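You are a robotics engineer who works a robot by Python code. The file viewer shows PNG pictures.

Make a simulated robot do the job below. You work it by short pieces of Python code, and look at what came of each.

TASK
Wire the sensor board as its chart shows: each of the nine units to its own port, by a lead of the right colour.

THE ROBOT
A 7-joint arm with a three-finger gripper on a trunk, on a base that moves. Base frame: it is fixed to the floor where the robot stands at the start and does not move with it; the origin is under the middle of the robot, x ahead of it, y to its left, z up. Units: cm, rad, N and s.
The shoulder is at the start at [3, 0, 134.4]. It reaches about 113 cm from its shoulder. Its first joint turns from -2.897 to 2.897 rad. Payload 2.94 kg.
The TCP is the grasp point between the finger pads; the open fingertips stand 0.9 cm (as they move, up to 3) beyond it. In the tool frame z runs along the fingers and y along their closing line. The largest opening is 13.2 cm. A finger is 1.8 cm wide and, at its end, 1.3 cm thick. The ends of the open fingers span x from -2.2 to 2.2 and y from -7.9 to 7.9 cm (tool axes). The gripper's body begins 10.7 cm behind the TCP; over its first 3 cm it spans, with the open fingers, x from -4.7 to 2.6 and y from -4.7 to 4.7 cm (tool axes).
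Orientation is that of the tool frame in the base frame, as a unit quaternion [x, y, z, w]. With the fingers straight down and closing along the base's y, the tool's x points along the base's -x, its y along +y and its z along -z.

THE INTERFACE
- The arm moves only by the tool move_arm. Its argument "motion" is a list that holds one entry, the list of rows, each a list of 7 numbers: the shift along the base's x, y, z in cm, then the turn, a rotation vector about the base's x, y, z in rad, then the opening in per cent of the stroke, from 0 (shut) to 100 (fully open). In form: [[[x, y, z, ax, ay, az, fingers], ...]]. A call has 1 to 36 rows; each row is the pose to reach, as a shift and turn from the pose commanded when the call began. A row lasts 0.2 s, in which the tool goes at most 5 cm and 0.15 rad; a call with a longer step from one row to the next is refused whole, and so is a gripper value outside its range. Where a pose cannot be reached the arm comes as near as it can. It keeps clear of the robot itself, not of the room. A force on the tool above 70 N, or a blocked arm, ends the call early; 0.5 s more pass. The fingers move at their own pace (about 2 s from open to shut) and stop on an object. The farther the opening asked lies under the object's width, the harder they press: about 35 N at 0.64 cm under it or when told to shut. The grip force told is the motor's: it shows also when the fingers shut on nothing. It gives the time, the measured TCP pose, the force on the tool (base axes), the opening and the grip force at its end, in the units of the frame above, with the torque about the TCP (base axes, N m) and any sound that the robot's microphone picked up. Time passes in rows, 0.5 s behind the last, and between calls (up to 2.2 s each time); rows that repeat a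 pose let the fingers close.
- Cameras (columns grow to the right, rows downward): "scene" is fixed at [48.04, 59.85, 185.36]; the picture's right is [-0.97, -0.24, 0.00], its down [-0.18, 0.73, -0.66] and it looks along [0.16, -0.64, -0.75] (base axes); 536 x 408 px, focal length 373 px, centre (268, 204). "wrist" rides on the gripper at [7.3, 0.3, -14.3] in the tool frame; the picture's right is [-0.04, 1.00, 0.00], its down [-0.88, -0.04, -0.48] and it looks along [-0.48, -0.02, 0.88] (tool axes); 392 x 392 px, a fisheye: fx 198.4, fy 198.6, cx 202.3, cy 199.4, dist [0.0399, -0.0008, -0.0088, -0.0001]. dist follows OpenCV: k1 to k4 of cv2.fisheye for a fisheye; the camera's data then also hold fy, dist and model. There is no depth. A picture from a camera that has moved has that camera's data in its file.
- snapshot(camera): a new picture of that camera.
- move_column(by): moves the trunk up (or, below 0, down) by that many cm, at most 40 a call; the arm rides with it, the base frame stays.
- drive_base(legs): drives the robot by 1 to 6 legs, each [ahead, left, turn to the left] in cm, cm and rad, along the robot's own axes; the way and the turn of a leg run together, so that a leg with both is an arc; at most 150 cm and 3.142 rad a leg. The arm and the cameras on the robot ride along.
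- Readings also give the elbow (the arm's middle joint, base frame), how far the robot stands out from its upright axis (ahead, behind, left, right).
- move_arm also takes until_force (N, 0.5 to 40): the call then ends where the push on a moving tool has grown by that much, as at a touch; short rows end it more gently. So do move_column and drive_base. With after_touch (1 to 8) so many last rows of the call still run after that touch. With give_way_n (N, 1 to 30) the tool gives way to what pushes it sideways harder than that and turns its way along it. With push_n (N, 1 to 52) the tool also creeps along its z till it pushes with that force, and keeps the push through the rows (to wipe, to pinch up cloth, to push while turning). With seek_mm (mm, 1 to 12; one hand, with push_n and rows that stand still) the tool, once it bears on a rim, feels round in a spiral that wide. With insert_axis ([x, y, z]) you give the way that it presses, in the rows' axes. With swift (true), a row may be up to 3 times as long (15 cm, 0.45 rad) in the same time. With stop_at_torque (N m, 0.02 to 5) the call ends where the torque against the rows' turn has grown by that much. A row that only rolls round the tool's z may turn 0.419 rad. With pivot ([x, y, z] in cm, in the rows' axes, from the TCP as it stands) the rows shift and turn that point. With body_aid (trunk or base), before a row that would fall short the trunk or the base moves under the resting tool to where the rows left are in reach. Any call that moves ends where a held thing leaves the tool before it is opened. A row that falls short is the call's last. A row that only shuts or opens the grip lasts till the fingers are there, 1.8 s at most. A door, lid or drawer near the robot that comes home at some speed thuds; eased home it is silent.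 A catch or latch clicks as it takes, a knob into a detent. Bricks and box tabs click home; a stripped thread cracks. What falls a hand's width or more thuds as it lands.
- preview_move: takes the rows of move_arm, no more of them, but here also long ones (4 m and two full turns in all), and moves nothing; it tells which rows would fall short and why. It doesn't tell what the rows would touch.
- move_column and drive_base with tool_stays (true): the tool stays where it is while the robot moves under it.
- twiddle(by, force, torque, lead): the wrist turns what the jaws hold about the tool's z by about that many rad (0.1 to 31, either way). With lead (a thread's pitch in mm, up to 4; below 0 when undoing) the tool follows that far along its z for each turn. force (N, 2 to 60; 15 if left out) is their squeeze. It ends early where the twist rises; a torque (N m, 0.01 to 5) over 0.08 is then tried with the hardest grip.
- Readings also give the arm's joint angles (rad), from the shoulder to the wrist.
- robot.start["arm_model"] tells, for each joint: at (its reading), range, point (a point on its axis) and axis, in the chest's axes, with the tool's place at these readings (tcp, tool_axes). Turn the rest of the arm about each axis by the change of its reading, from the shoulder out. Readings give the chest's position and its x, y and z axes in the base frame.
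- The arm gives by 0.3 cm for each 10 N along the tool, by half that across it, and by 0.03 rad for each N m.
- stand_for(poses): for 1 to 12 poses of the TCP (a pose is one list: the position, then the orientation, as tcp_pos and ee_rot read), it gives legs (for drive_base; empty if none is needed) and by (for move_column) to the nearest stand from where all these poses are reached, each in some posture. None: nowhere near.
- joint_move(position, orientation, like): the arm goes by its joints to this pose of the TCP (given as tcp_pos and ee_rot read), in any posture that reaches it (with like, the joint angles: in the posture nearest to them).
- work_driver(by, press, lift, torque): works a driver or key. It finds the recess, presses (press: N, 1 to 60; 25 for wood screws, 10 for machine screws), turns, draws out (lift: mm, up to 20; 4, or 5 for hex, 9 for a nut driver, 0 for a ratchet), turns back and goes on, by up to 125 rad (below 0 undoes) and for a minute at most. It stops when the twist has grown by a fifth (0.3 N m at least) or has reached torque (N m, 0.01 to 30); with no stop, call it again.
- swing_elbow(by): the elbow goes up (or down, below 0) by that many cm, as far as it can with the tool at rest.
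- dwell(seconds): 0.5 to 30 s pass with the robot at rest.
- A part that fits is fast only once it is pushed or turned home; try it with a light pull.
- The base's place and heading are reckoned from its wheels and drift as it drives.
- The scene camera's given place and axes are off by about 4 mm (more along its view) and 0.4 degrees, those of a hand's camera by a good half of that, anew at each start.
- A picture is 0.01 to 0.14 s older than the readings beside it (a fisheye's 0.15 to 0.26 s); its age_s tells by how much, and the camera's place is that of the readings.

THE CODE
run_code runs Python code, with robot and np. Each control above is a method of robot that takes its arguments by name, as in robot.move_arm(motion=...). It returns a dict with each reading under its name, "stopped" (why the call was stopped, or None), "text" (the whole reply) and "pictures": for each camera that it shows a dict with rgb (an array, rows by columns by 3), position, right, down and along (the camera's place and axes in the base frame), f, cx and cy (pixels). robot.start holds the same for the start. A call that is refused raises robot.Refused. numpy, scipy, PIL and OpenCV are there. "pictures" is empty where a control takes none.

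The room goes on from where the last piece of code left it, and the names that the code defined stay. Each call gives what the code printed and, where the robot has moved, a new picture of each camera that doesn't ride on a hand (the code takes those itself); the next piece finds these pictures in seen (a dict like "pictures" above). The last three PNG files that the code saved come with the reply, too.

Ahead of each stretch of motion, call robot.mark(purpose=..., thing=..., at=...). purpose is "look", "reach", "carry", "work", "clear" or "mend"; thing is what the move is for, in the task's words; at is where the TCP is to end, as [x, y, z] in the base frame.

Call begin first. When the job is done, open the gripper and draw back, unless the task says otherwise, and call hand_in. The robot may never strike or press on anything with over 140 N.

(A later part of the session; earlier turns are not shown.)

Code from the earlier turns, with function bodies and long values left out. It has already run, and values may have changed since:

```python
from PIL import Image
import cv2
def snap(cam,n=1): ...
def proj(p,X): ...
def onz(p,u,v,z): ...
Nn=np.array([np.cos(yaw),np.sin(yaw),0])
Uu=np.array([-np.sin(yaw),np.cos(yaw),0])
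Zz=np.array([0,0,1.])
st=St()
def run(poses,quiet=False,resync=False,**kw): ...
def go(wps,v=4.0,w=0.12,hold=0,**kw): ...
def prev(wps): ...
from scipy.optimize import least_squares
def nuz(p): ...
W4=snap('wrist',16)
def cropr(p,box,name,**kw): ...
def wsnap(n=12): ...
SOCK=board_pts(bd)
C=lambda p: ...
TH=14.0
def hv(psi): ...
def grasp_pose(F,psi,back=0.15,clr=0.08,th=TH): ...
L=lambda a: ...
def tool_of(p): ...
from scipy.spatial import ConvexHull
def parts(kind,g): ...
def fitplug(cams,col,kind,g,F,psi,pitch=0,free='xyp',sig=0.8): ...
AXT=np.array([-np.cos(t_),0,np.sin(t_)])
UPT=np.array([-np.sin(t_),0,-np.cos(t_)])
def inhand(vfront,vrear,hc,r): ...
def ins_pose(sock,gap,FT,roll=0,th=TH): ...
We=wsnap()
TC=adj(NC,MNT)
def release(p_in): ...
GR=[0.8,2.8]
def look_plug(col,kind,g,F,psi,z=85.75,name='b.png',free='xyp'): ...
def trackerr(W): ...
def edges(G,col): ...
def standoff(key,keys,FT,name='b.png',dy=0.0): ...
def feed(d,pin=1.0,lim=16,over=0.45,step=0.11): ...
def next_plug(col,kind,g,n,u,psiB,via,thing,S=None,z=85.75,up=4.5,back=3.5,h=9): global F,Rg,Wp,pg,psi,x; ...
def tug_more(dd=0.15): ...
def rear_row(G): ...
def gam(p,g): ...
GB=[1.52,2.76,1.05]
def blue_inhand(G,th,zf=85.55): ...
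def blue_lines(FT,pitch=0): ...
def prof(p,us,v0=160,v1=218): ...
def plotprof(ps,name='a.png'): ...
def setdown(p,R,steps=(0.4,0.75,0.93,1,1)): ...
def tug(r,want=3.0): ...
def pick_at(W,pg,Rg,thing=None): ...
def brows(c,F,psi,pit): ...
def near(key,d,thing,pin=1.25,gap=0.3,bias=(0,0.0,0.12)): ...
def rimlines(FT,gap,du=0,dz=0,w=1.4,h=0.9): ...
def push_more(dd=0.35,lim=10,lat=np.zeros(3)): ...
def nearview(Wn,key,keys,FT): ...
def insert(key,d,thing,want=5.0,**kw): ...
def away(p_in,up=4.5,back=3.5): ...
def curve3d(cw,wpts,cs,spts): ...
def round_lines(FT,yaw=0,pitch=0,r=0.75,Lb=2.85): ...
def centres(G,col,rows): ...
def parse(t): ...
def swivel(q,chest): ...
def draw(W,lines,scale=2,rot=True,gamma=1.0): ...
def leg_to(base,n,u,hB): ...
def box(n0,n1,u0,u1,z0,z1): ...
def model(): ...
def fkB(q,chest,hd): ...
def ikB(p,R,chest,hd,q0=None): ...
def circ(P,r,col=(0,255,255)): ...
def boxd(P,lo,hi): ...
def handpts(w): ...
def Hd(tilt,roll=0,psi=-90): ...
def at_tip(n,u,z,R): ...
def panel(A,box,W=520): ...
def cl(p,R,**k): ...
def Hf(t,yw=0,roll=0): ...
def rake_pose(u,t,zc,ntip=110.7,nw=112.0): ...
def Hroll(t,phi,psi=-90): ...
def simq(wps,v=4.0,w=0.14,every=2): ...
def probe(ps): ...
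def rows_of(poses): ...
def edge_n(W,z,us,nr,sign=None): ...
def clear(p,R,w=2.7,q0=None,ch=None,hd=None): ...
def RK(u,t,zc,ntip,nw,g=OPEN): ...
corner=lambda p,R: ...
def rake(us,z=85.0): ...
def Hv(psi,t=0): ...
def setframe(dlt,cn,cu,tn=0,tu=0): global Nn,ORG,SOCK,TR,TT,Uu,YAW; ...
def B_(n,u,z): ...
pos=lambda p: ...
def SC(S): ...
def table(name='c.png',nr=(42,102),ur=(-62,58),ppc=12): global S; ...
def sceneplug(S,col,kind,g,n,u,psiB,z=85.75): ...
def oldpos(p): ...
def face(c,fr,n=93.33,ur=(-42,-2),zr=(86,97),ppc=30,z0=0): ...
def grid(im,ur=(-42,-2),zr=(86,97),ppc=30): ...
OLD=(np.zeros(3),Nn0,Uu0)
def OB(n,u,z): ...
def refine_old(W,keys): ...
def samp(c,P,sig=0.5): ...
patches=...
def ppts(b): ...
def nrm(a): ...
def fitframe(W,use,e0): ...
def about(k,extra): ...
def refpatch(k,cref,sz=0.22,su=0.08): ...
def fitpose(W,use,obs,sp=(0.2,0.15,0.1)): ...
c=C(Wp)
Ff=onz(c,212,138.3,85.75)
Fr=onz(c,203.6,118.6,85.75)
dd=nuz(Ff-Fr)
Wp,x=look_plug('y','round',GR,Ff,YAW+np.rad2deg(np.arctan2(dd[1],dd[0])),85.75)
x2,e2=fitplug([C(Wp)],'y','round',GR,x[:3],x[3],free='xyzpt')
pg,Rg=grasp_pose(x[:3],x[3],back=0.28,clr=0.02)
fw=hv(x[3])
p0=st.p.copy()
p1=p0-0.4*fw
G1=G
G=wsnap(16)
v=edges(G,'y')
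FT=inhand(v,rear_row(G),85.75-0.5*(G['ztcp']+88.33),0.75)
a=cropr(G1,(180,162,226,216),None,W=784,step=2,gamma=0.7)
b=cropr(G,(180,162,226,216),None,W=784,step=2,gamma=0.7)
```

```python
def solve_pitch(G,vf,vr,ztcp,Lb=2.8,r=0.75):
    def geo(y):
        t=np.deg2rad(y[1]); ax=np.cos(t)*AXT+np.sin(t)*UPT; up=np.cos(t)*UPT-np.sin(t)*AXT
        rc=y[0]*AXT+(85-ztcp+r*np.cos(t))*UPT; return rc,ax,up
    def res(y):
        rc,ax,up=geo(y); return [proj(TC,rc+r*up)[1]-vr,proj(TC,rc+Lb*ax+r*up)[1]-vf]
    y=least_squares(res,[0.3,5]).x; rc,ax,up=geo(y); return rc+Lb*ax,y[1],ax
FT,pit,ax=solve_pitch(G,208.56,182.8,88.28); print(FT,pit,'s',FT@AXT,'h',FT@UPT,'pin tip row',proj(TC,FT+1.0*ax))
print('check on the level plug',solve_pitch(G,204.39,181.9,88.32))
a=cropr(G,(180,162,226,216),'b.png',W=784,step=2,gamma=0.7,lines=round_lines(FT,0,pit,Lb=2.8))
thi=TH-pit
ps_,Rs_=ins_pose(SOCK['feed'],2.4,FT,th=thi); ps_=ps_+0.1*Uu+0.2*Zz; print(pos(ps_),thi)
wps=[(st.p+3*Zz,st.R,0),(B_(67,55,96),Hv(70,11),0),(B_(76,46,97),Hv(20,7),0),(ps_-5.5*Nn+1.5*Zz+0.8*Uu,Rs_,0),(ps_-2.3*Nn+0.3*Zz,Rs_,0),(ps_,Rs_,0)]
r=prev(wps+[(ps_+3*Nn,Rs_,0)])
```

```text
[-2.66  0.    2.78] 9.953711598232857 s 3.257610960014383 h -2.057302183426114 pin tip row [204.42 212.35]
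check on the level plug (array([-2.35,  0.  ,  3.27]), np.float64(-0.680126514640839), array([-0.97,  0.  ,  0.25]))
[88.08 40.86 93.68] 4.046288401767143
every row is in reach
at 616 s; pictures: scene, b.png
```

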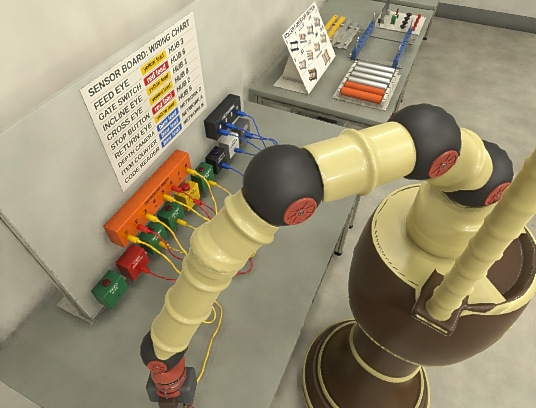

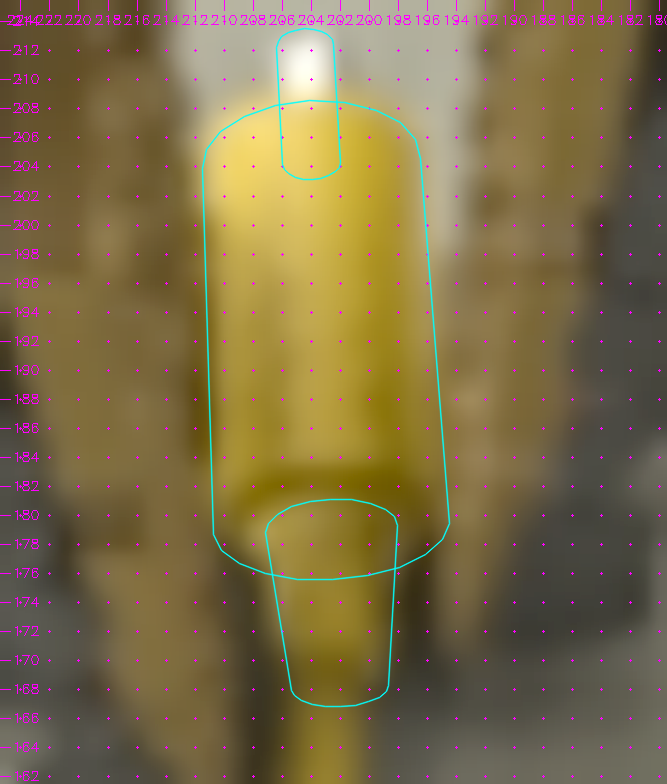

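```python
FT,pit,ax=solve_pitch(G,208.56,183.05,88.28); thi=TH-pit; print(FT,pit)
ps_,Rs_=ins_pose(SOCK['feed'],2.4,FT,th=thi); ps_=ps_+0.2*Zz-0.1*Uu
wps=[(st.p+3*Zz,st.R,0),(B_(67,55,96),Hv(70,11),0),(B_(76,46,97),Hv(20,7),0),(ps_-5.5*Nn+1.5*Zz+0.8*Uu,Rs_,0),(ps_-2.3*Nn+0.3*Zz,Rs_,0),(ps_,Rs_,0)]
robot.mark(purpose='carry',thing='yellow lead plug to FEED EYE',at=L(ps_))
r=go(wps,v=3.7,w=0.13)
Ws,d=standoff('feed',['feed','H4'],FT,name='a.png')
print('cam-based tool',pos(tool_of(Ws)[0]),'reading',pos(Ws['tcp']),'cmd',pos(st.p))
cropr(Ws,(180,166,230,230),'b.png',W=900,step=2,gamma=0.7,lines=round_lines(FT,0,pit,Lb=2.8))
```

```text
[-2.68  0.    2.82] 9.231676649567554
t 620.1 tcp [94.63, 22.72, 93.66] F [-0.9, 0.5, -0.5] T [-0.01, -0.02, 0.0] w 1.48 gf 34.4 stop None
   q [-0.71, 1.066, 0.227, 1.086, -0.077, 0.686, 0.578] elbow [61.85, 12.85, 147.74] chest [20.14, 0.03, 134.78] joints allow a turn about the tool's z of: [2.443, -3.491]
   err [ 0.02  0.2  -0.02] [-0.49 -0.02  0.02]
   feed [203.04 224.08] [0.05 2.16]
   H4 not found [-14.32 306.95] None
socket minus plug front (n,u,z) [ 2.57 -0.22  0.01] tool err [-0.17  0.35 -0.22] [-0.56  0.01 -0.04]
cam-based tool [88.03 41.01 93.59] reading [88.01 40.86 93.66] cmd [88.03 40.66 93.68]
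at 620 s; pictures: scene, a.png, b.png
```

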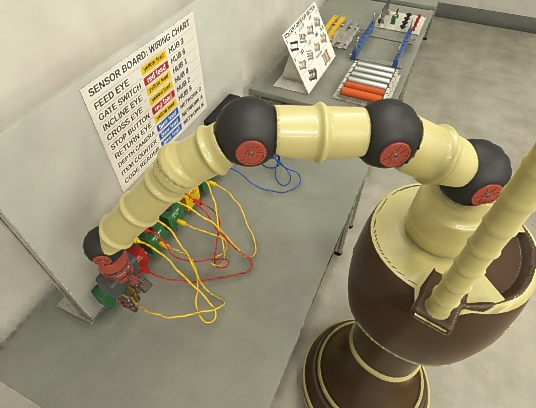

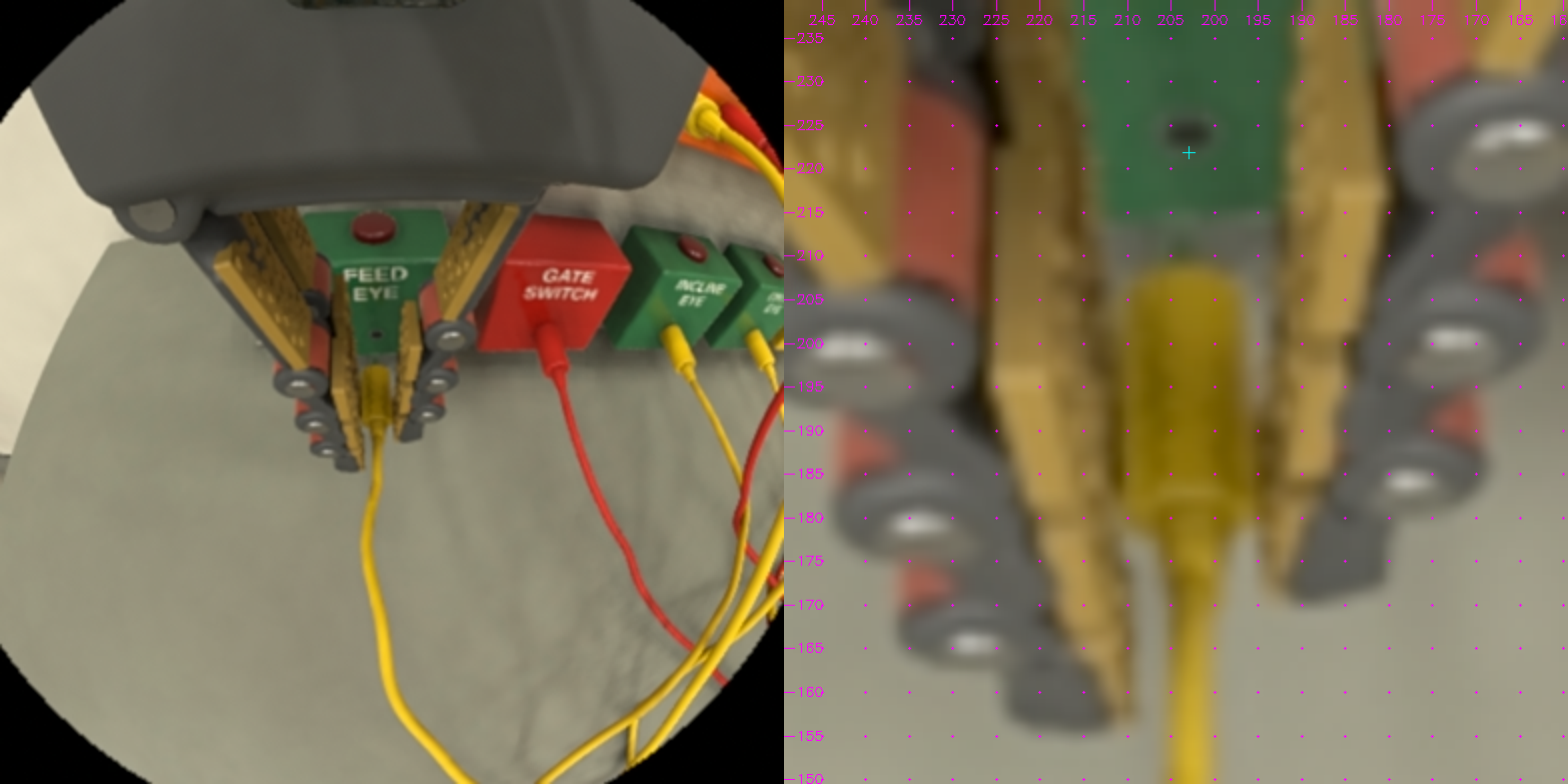

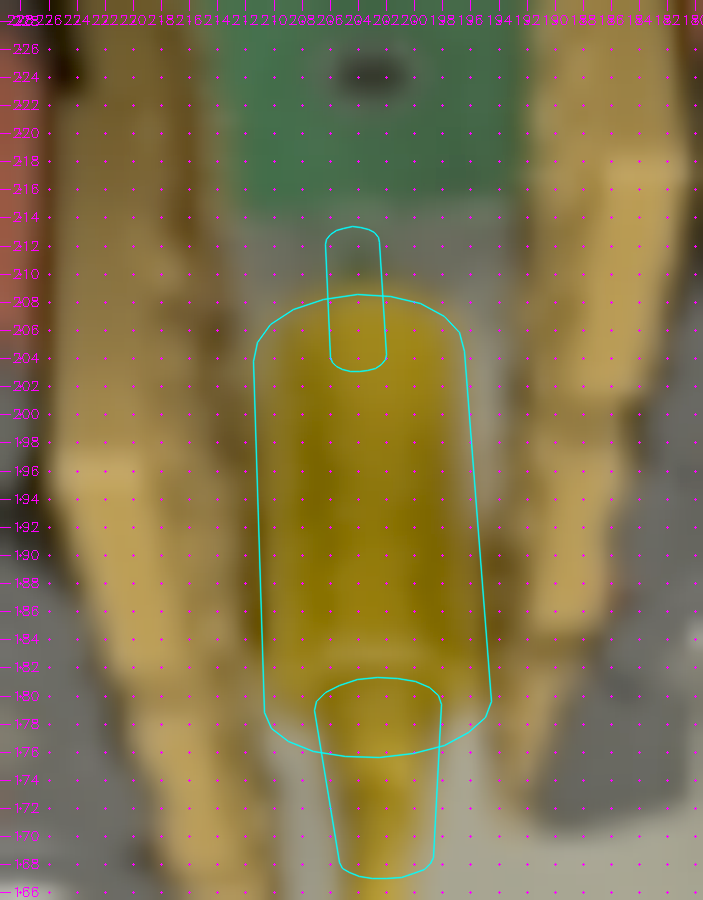

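```python
ce_=refine_old(We,['cross','incl','gate','stop','ret'])
patches.update(gl=(28.2,34.2,93.2,95.7),il=(18.4,24.8,93.2,95.7),cl_=(10.5,14.8,93.2,95.7))
for k in ('gl','il'): refpatch(k,ce_,sz=0.1,su=0.05)
uvf=[o[2] for o in Ws['obs']][0]
for use in (['gl'],['il'],['gl','il']):
    tp,tR=fitpose(Ws,use,[('feed',uvf)],sp=(0.25,0.2,0.12)); print(use,'tool',pos(tp),'d',nuz(SOCK['feed']-(tp+tR.apply(FT))))
Image.fromarray(np.vstack([grid(face(ce_,OLD,ur=(8,46)),ur=(8,46)),grid(face(C(Ws),(ORG,Nn,Uu),ur=(8,46)),ur=(8,46))])).save('a.png')
```

```text
cross [205.33 214.62] [ 0.26 -0.66]
incl [288.   209.52] [ 0.07 -0.76]
gate [351.5  204.55] [-0.05 -0.69]
stop [123.3  218.06] [ 0.38 -0.54]
ret [ 60.92 219.58] [ 0.4  -0.41]
[ 0.02 -0.04 -0.05] [ 0.01 -0.02  0.07]
e [-0.    0.04  0.01 -0.21  0.01 -0.08] cost 4.2 sd [0.11 0.11 0.2  0.06 0.07 0.06]
['gl'] tool [87.81 41.01 93.51] d [ 2.62 -0.22 -0.03]
e [ 0.01  0.05  0.15 -0.17 -0.03 -0.12] cost 3.2 sd [0.11 0.12 0.15 0.06 0.06 0.06]
['il'] tool [87.85 41.   93.46] d [ 2.58 -0.22  0.01]
e [ 0.01  0.05  0.14 -0.18 -0.03 -0.12] cost 6.9 sd [0.1  0.11 0.14 0.06 0.06 0.05]
['gl', 'il'] tool [87.84 41.   93.47] d [ 2.58 -0.22  0.01]
at 620 s; pictures: a.png
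```

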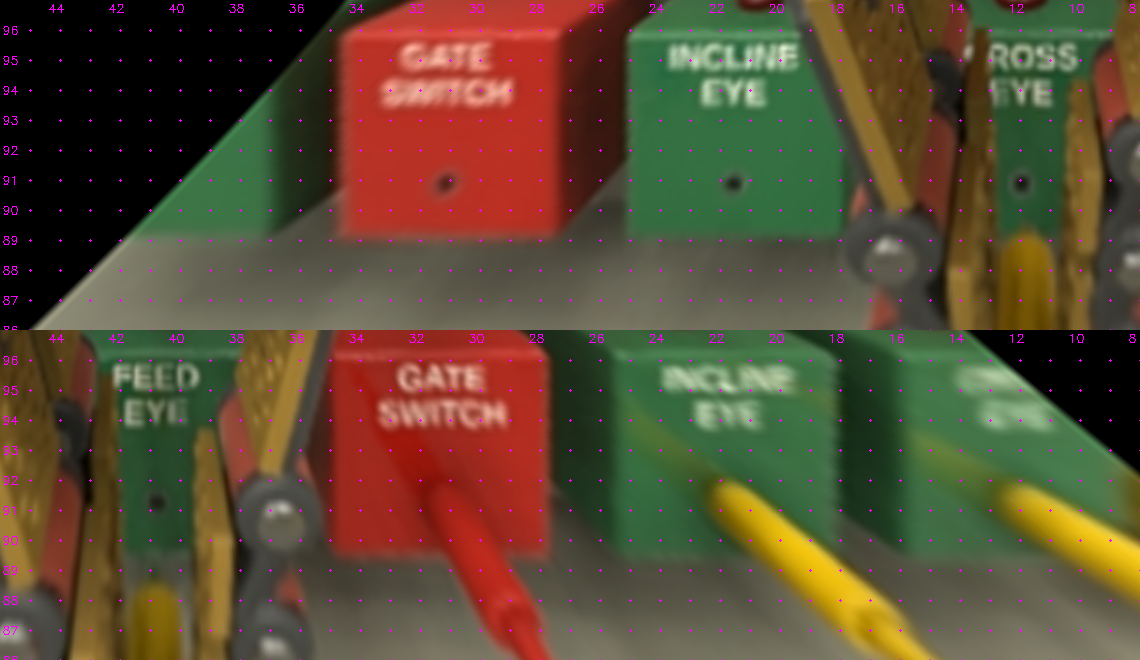

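```python
d=2.58*Nn-0.22*Uu+0.01*Zz
ok=insert('feed',d-0.02*Uu,'yellow lead plug into FEED EYE',pin=1.0,lim=16,over=0.58,want=8)
```

```text
t 624.4 tcp [96.98, 22.09, 93.58] F [-4.1, 3.0, 2.1] T [0.09, 0.07, 0.11] w 1.48 gf 34.6 stop stopped in row 18: the force on the tool changed by as much as was asked; the commanded pose now lies on the row's line, as far along as the tool got
   q [-0.686, 1.129, 0.19, 1.002, -0.045, 0.747, 0.522] elbow [62.92, 12.07, 146.19] chest [20.25, -0.01, 134.83] joints allow a turn about the tool's z of: [2.443, -3.491] | heard: snap | stopped in row 18: the force on the tool changed by as much as was asked; the commanded pose now lies on the row's line, as far along as the tool got
   err [-0.64  0.22 -0.19] [0.23 0.49 0.52]
offset from home (n,u,z) [-0.17  0.1  -0.19] F nuz [-4.58  2.2   2.1 ]
pull force (n,u,z) [ 4.7   3.38 -2.07] moved [-0.04  0.02 -0.05] []
snap True holds True
at 626 s; pictures: scene, a.png
```

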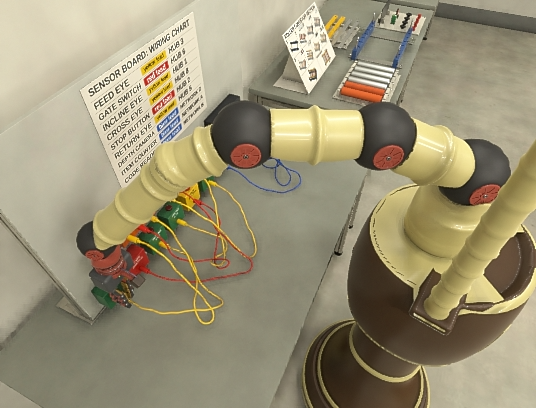

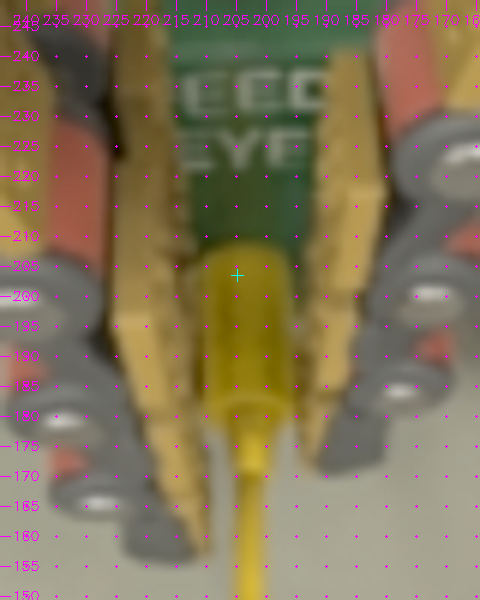

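```python
pf=B_(64,3,118)
robot.mark(purpose='clear',thing='yellow lead plug in FEED EYE',at=L(pf))
release(st.home)
wps=away(st.home,5,4)+[(B_(76,39,107),Hv(0,14),45),(B_(67,22,116),Hv(0,22),85),(pf,Hv(0,25),100)]
r=prev(wps)
if 'every row' in r['text']: r=go(wps,v=4.0,w=0.13,hold=1)
Wz=wsnap(16); cropr(Wz,(20,100,380,300),'b.png',W=1600,step=400)
S=snap('scene',12); Image.fromarray(S['rgb']).crop((70,70,330,340)).resize((1300,1350),Image.BICUBIC).save('a.png')
```

```text
every row is in reach
t 631.6 tcp [64.09, -10.29, 117.91] F [0.2, -0.3, 0.1] T [0.0, 0.0, 0.02] w 13.05 gf 0.1 stop None
   q [-0.154, 0.098, 0.103, 2.52, -0.724, -0.023, 0.693] elbow [32.84, -3.69, 178.54] chest [19.71, -0.25, 134.9] joints allow a turn about the tool's z of: [2.967, -5.76]
   err [-0.03 -0.16 -0.09] [-0.12  0.2   0.01]
at 632 s; pictures: scene, b.png, a.png
```

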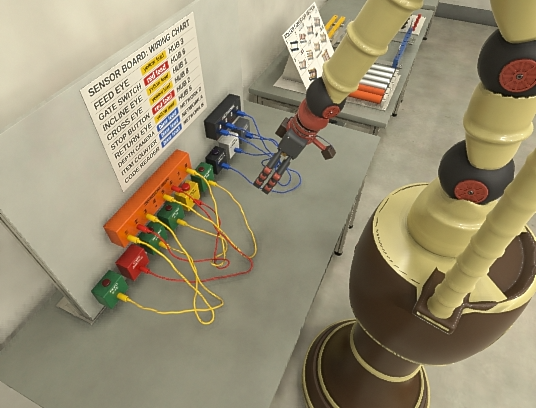

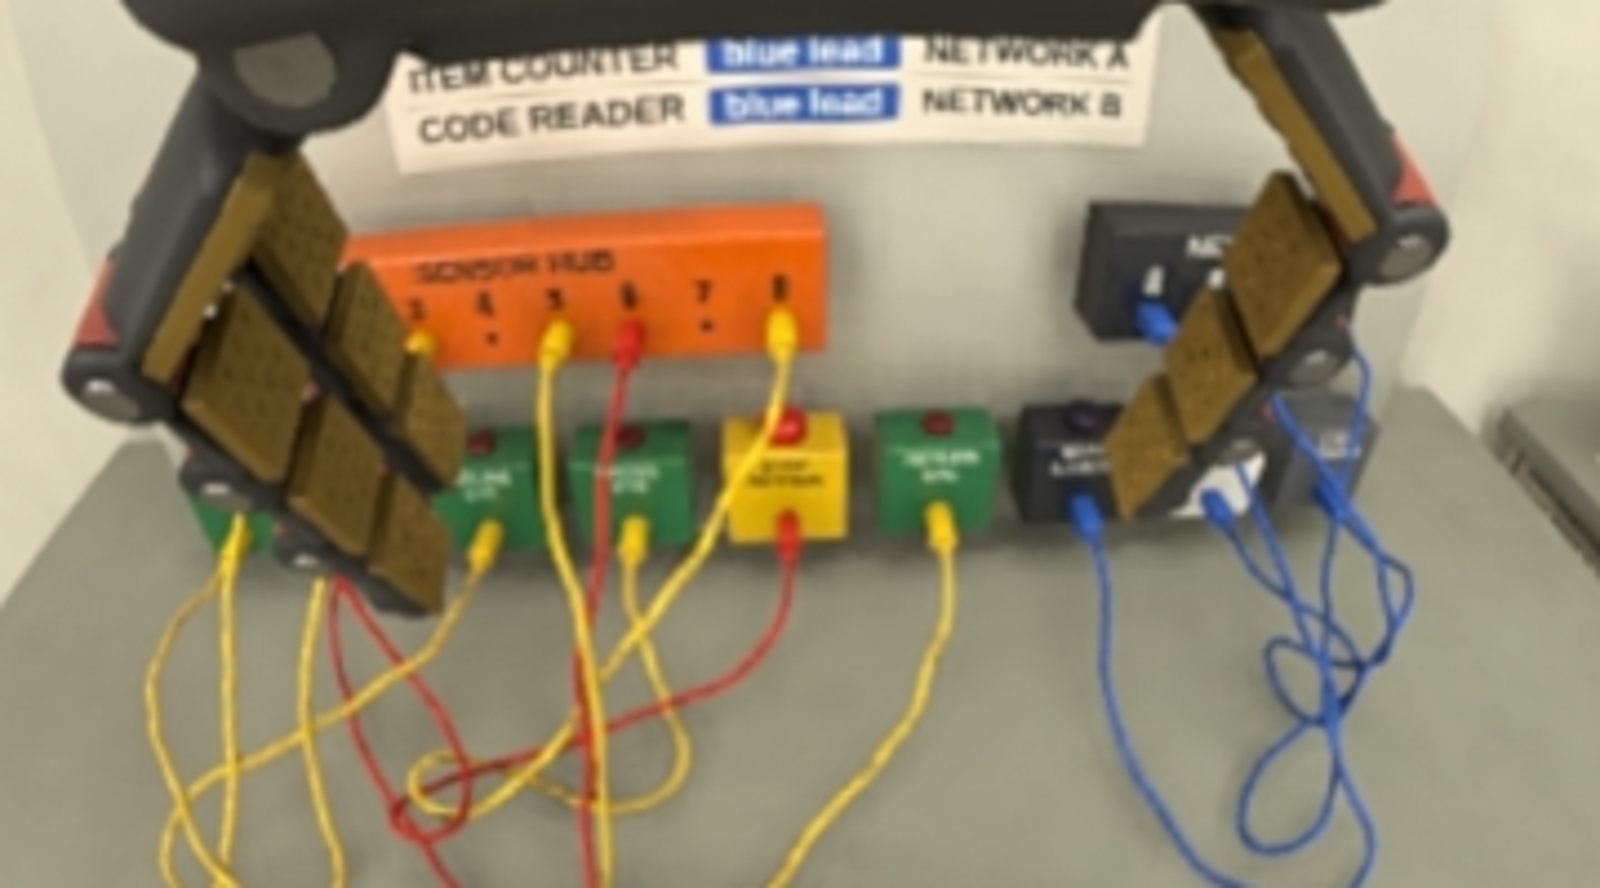

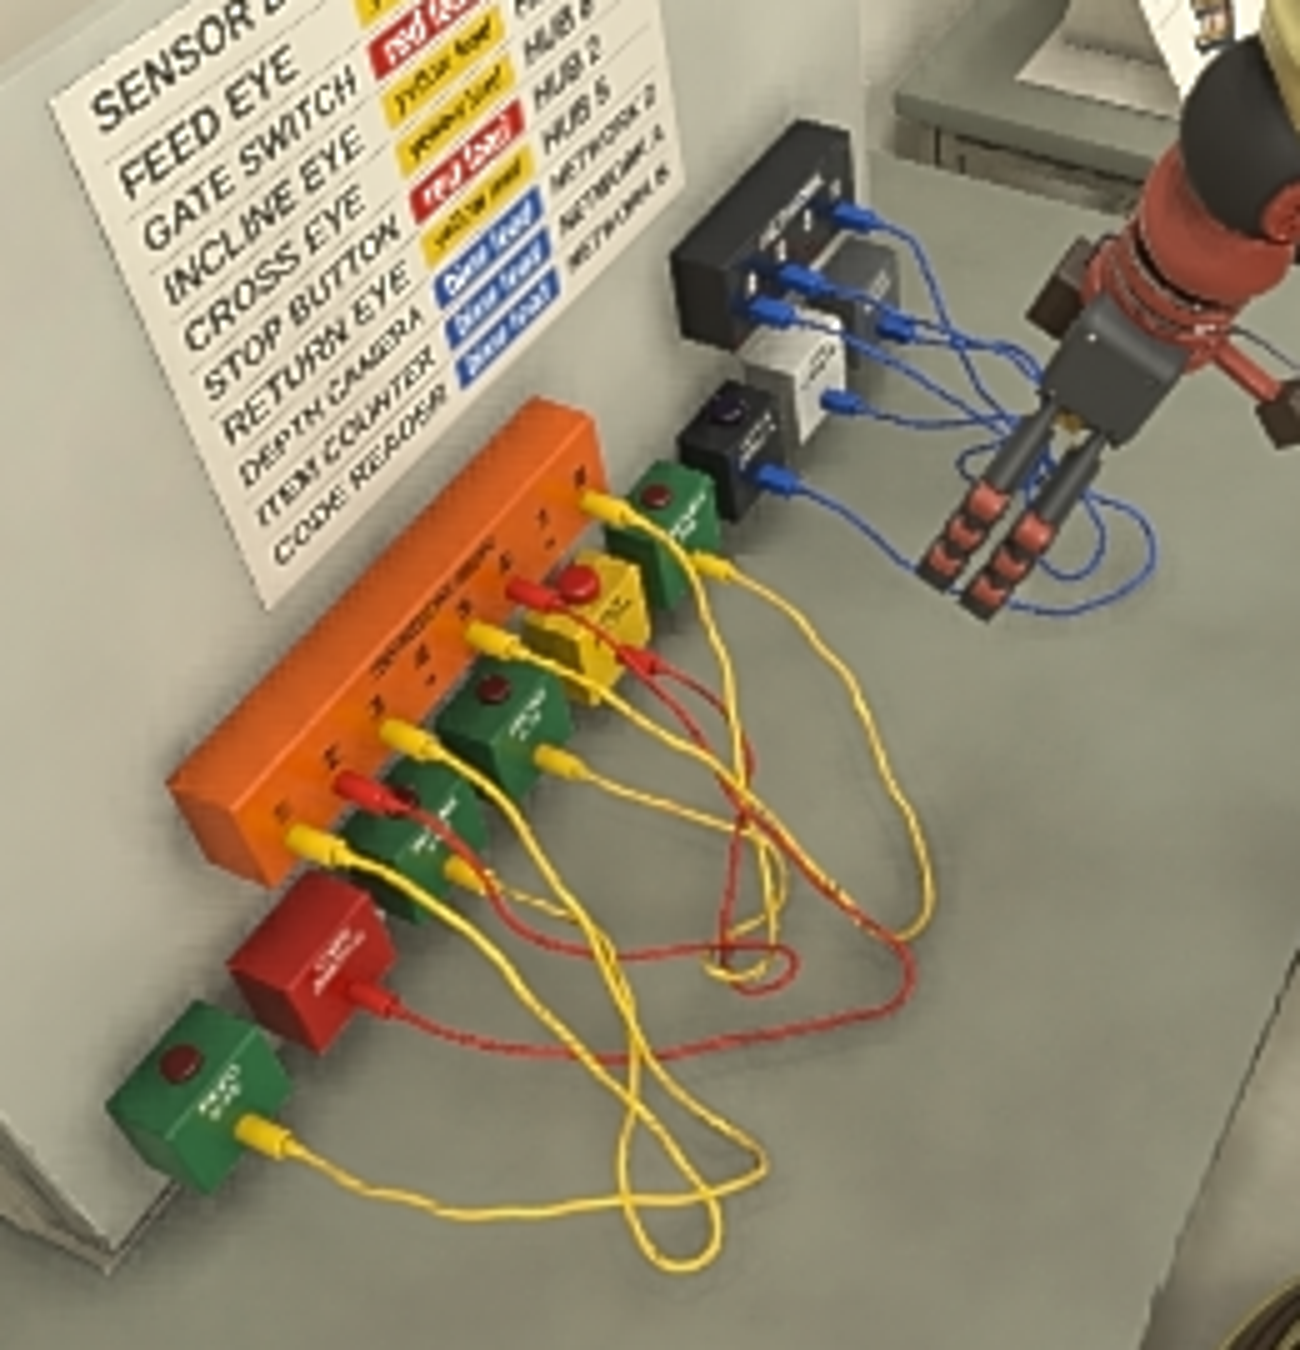

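```python
S=snap('scene',24); sc=SC(S)
cols=dict(feed='y',gate='r',incl='y',cross='y',stop='r',ret='y',depth='b',item='b',code='b',H1='y',H2='r',H3='y',H5='y',H6='r',H8='y',NA='b',NB='b',ND='b')
lines=[]
im=cv2.resize(S['rgb'],None,fx=7,fy=7,interpolation=cv2.INTER_CUBIC)
for k,cl0 in cols.items():
    kind,g=('b',GB) if cl0=='b' else ('round',GR)
    for P in parts(kind,g):
        Q=(proj(sc,SOCK[k]+P@np.array([Nn,Uu,Zz]))+.5)*7-.5; h=ConvexHull(Q); cv2.polylines(im,[Q[h.vertices].round().astype(np.int32)],True,(0,255,255),1,cv2.LINE_AA)
Image.fromarray(im[95*7:320*7,85*7:275*7]).save('a.png')
Image.fromarray(face(sc,(ORG,Nn,Uu),n=99.5,ur=(-22,32),zr=(108,150),ppc=24)).save('b.png')
Image.fromarray(face(C(W4),OLD,n=99.5,ur=(-22,32),zr=(108,150),ppc=20)).save('c.png')
```

```text
at 632 s; pictures: a.png, b.png, c.png
```

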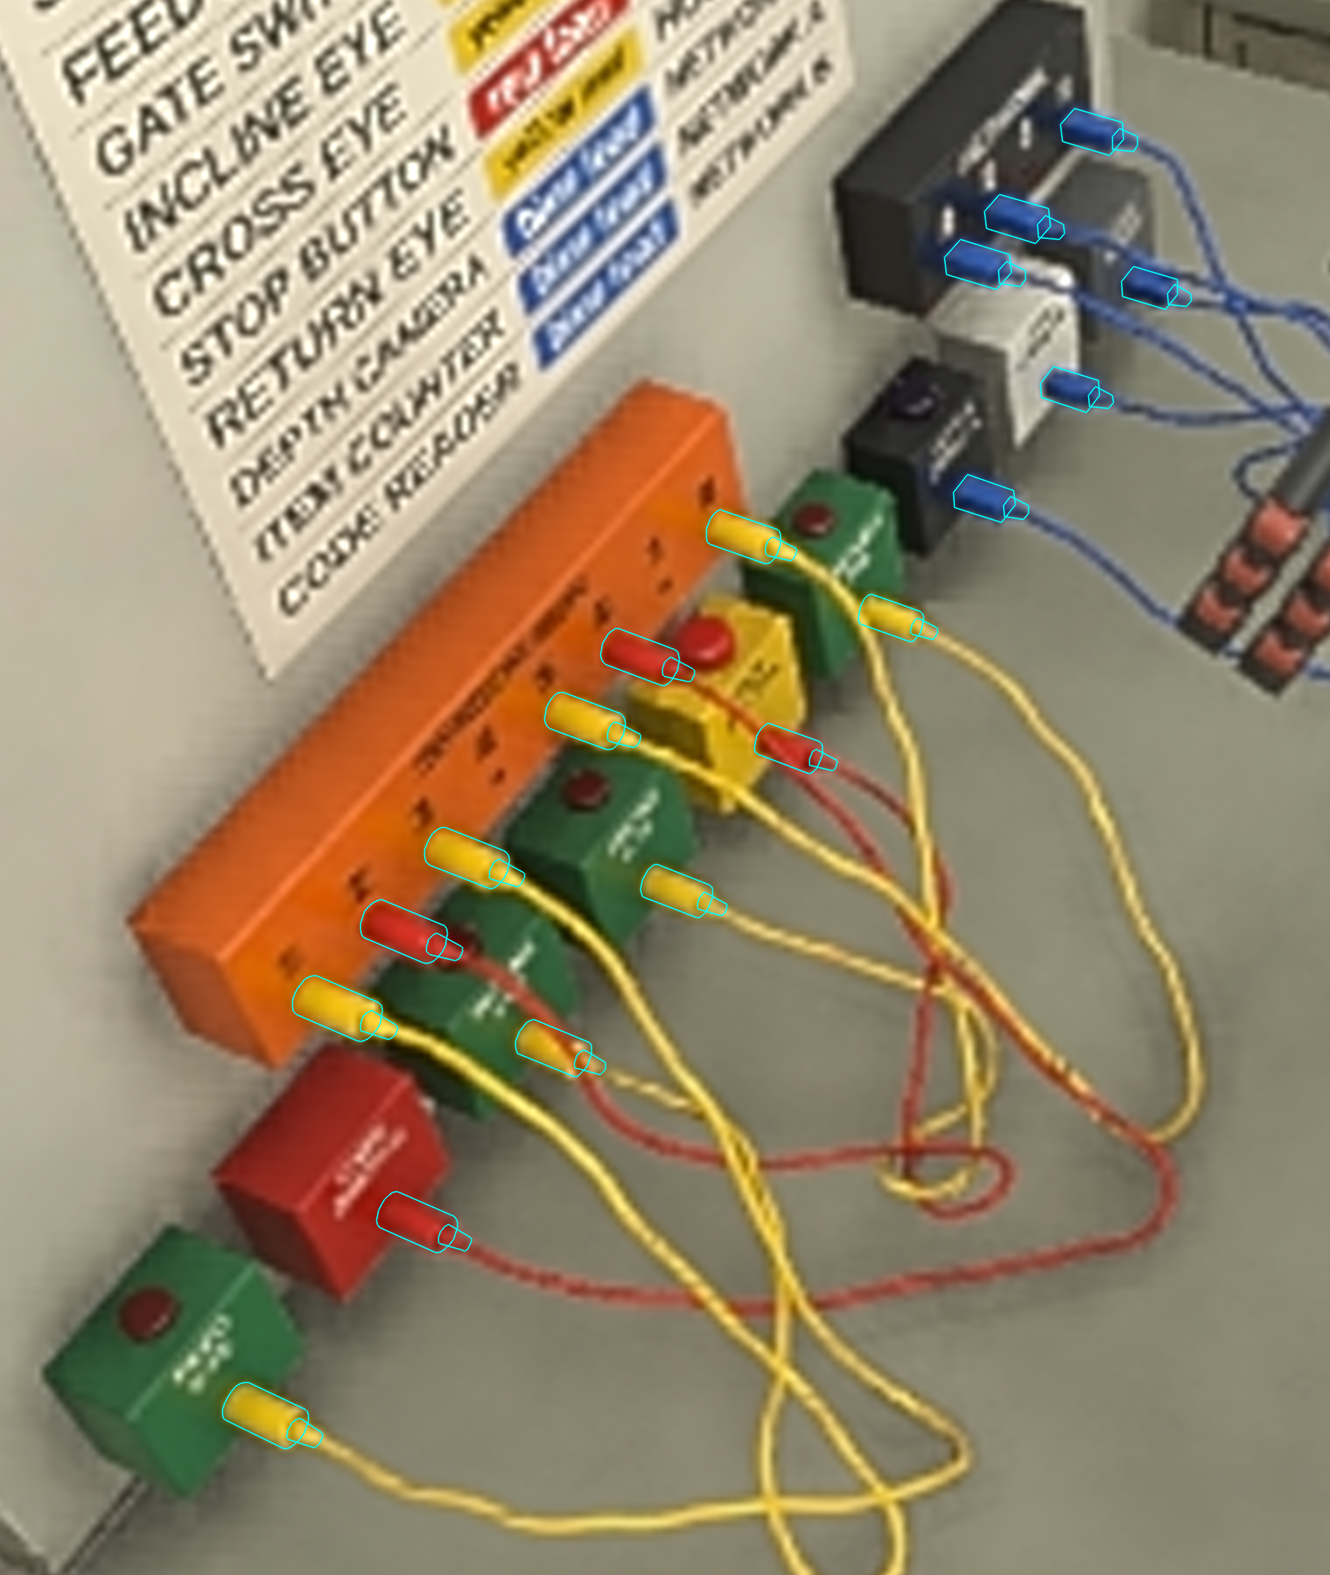

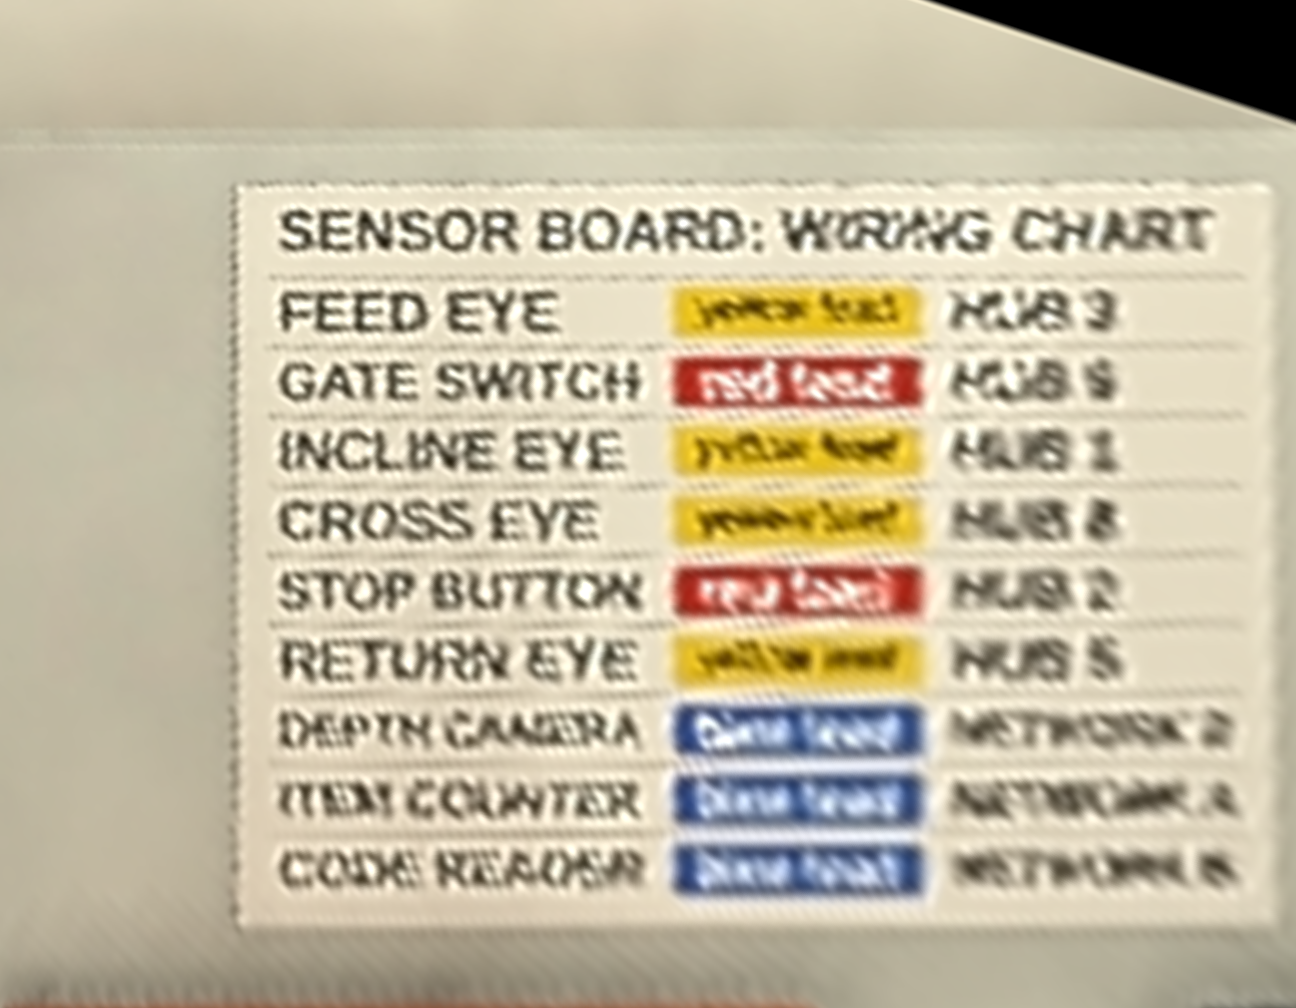

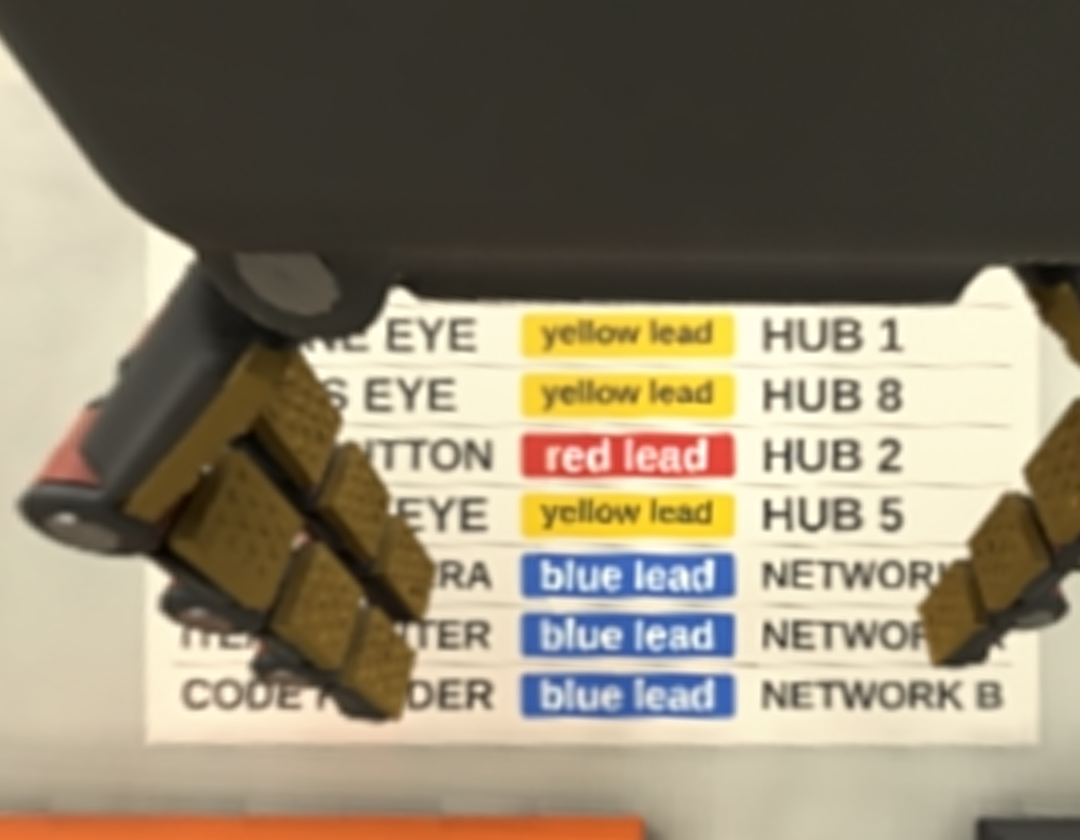

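Request:
hand_in()

```text
Handed in.
```

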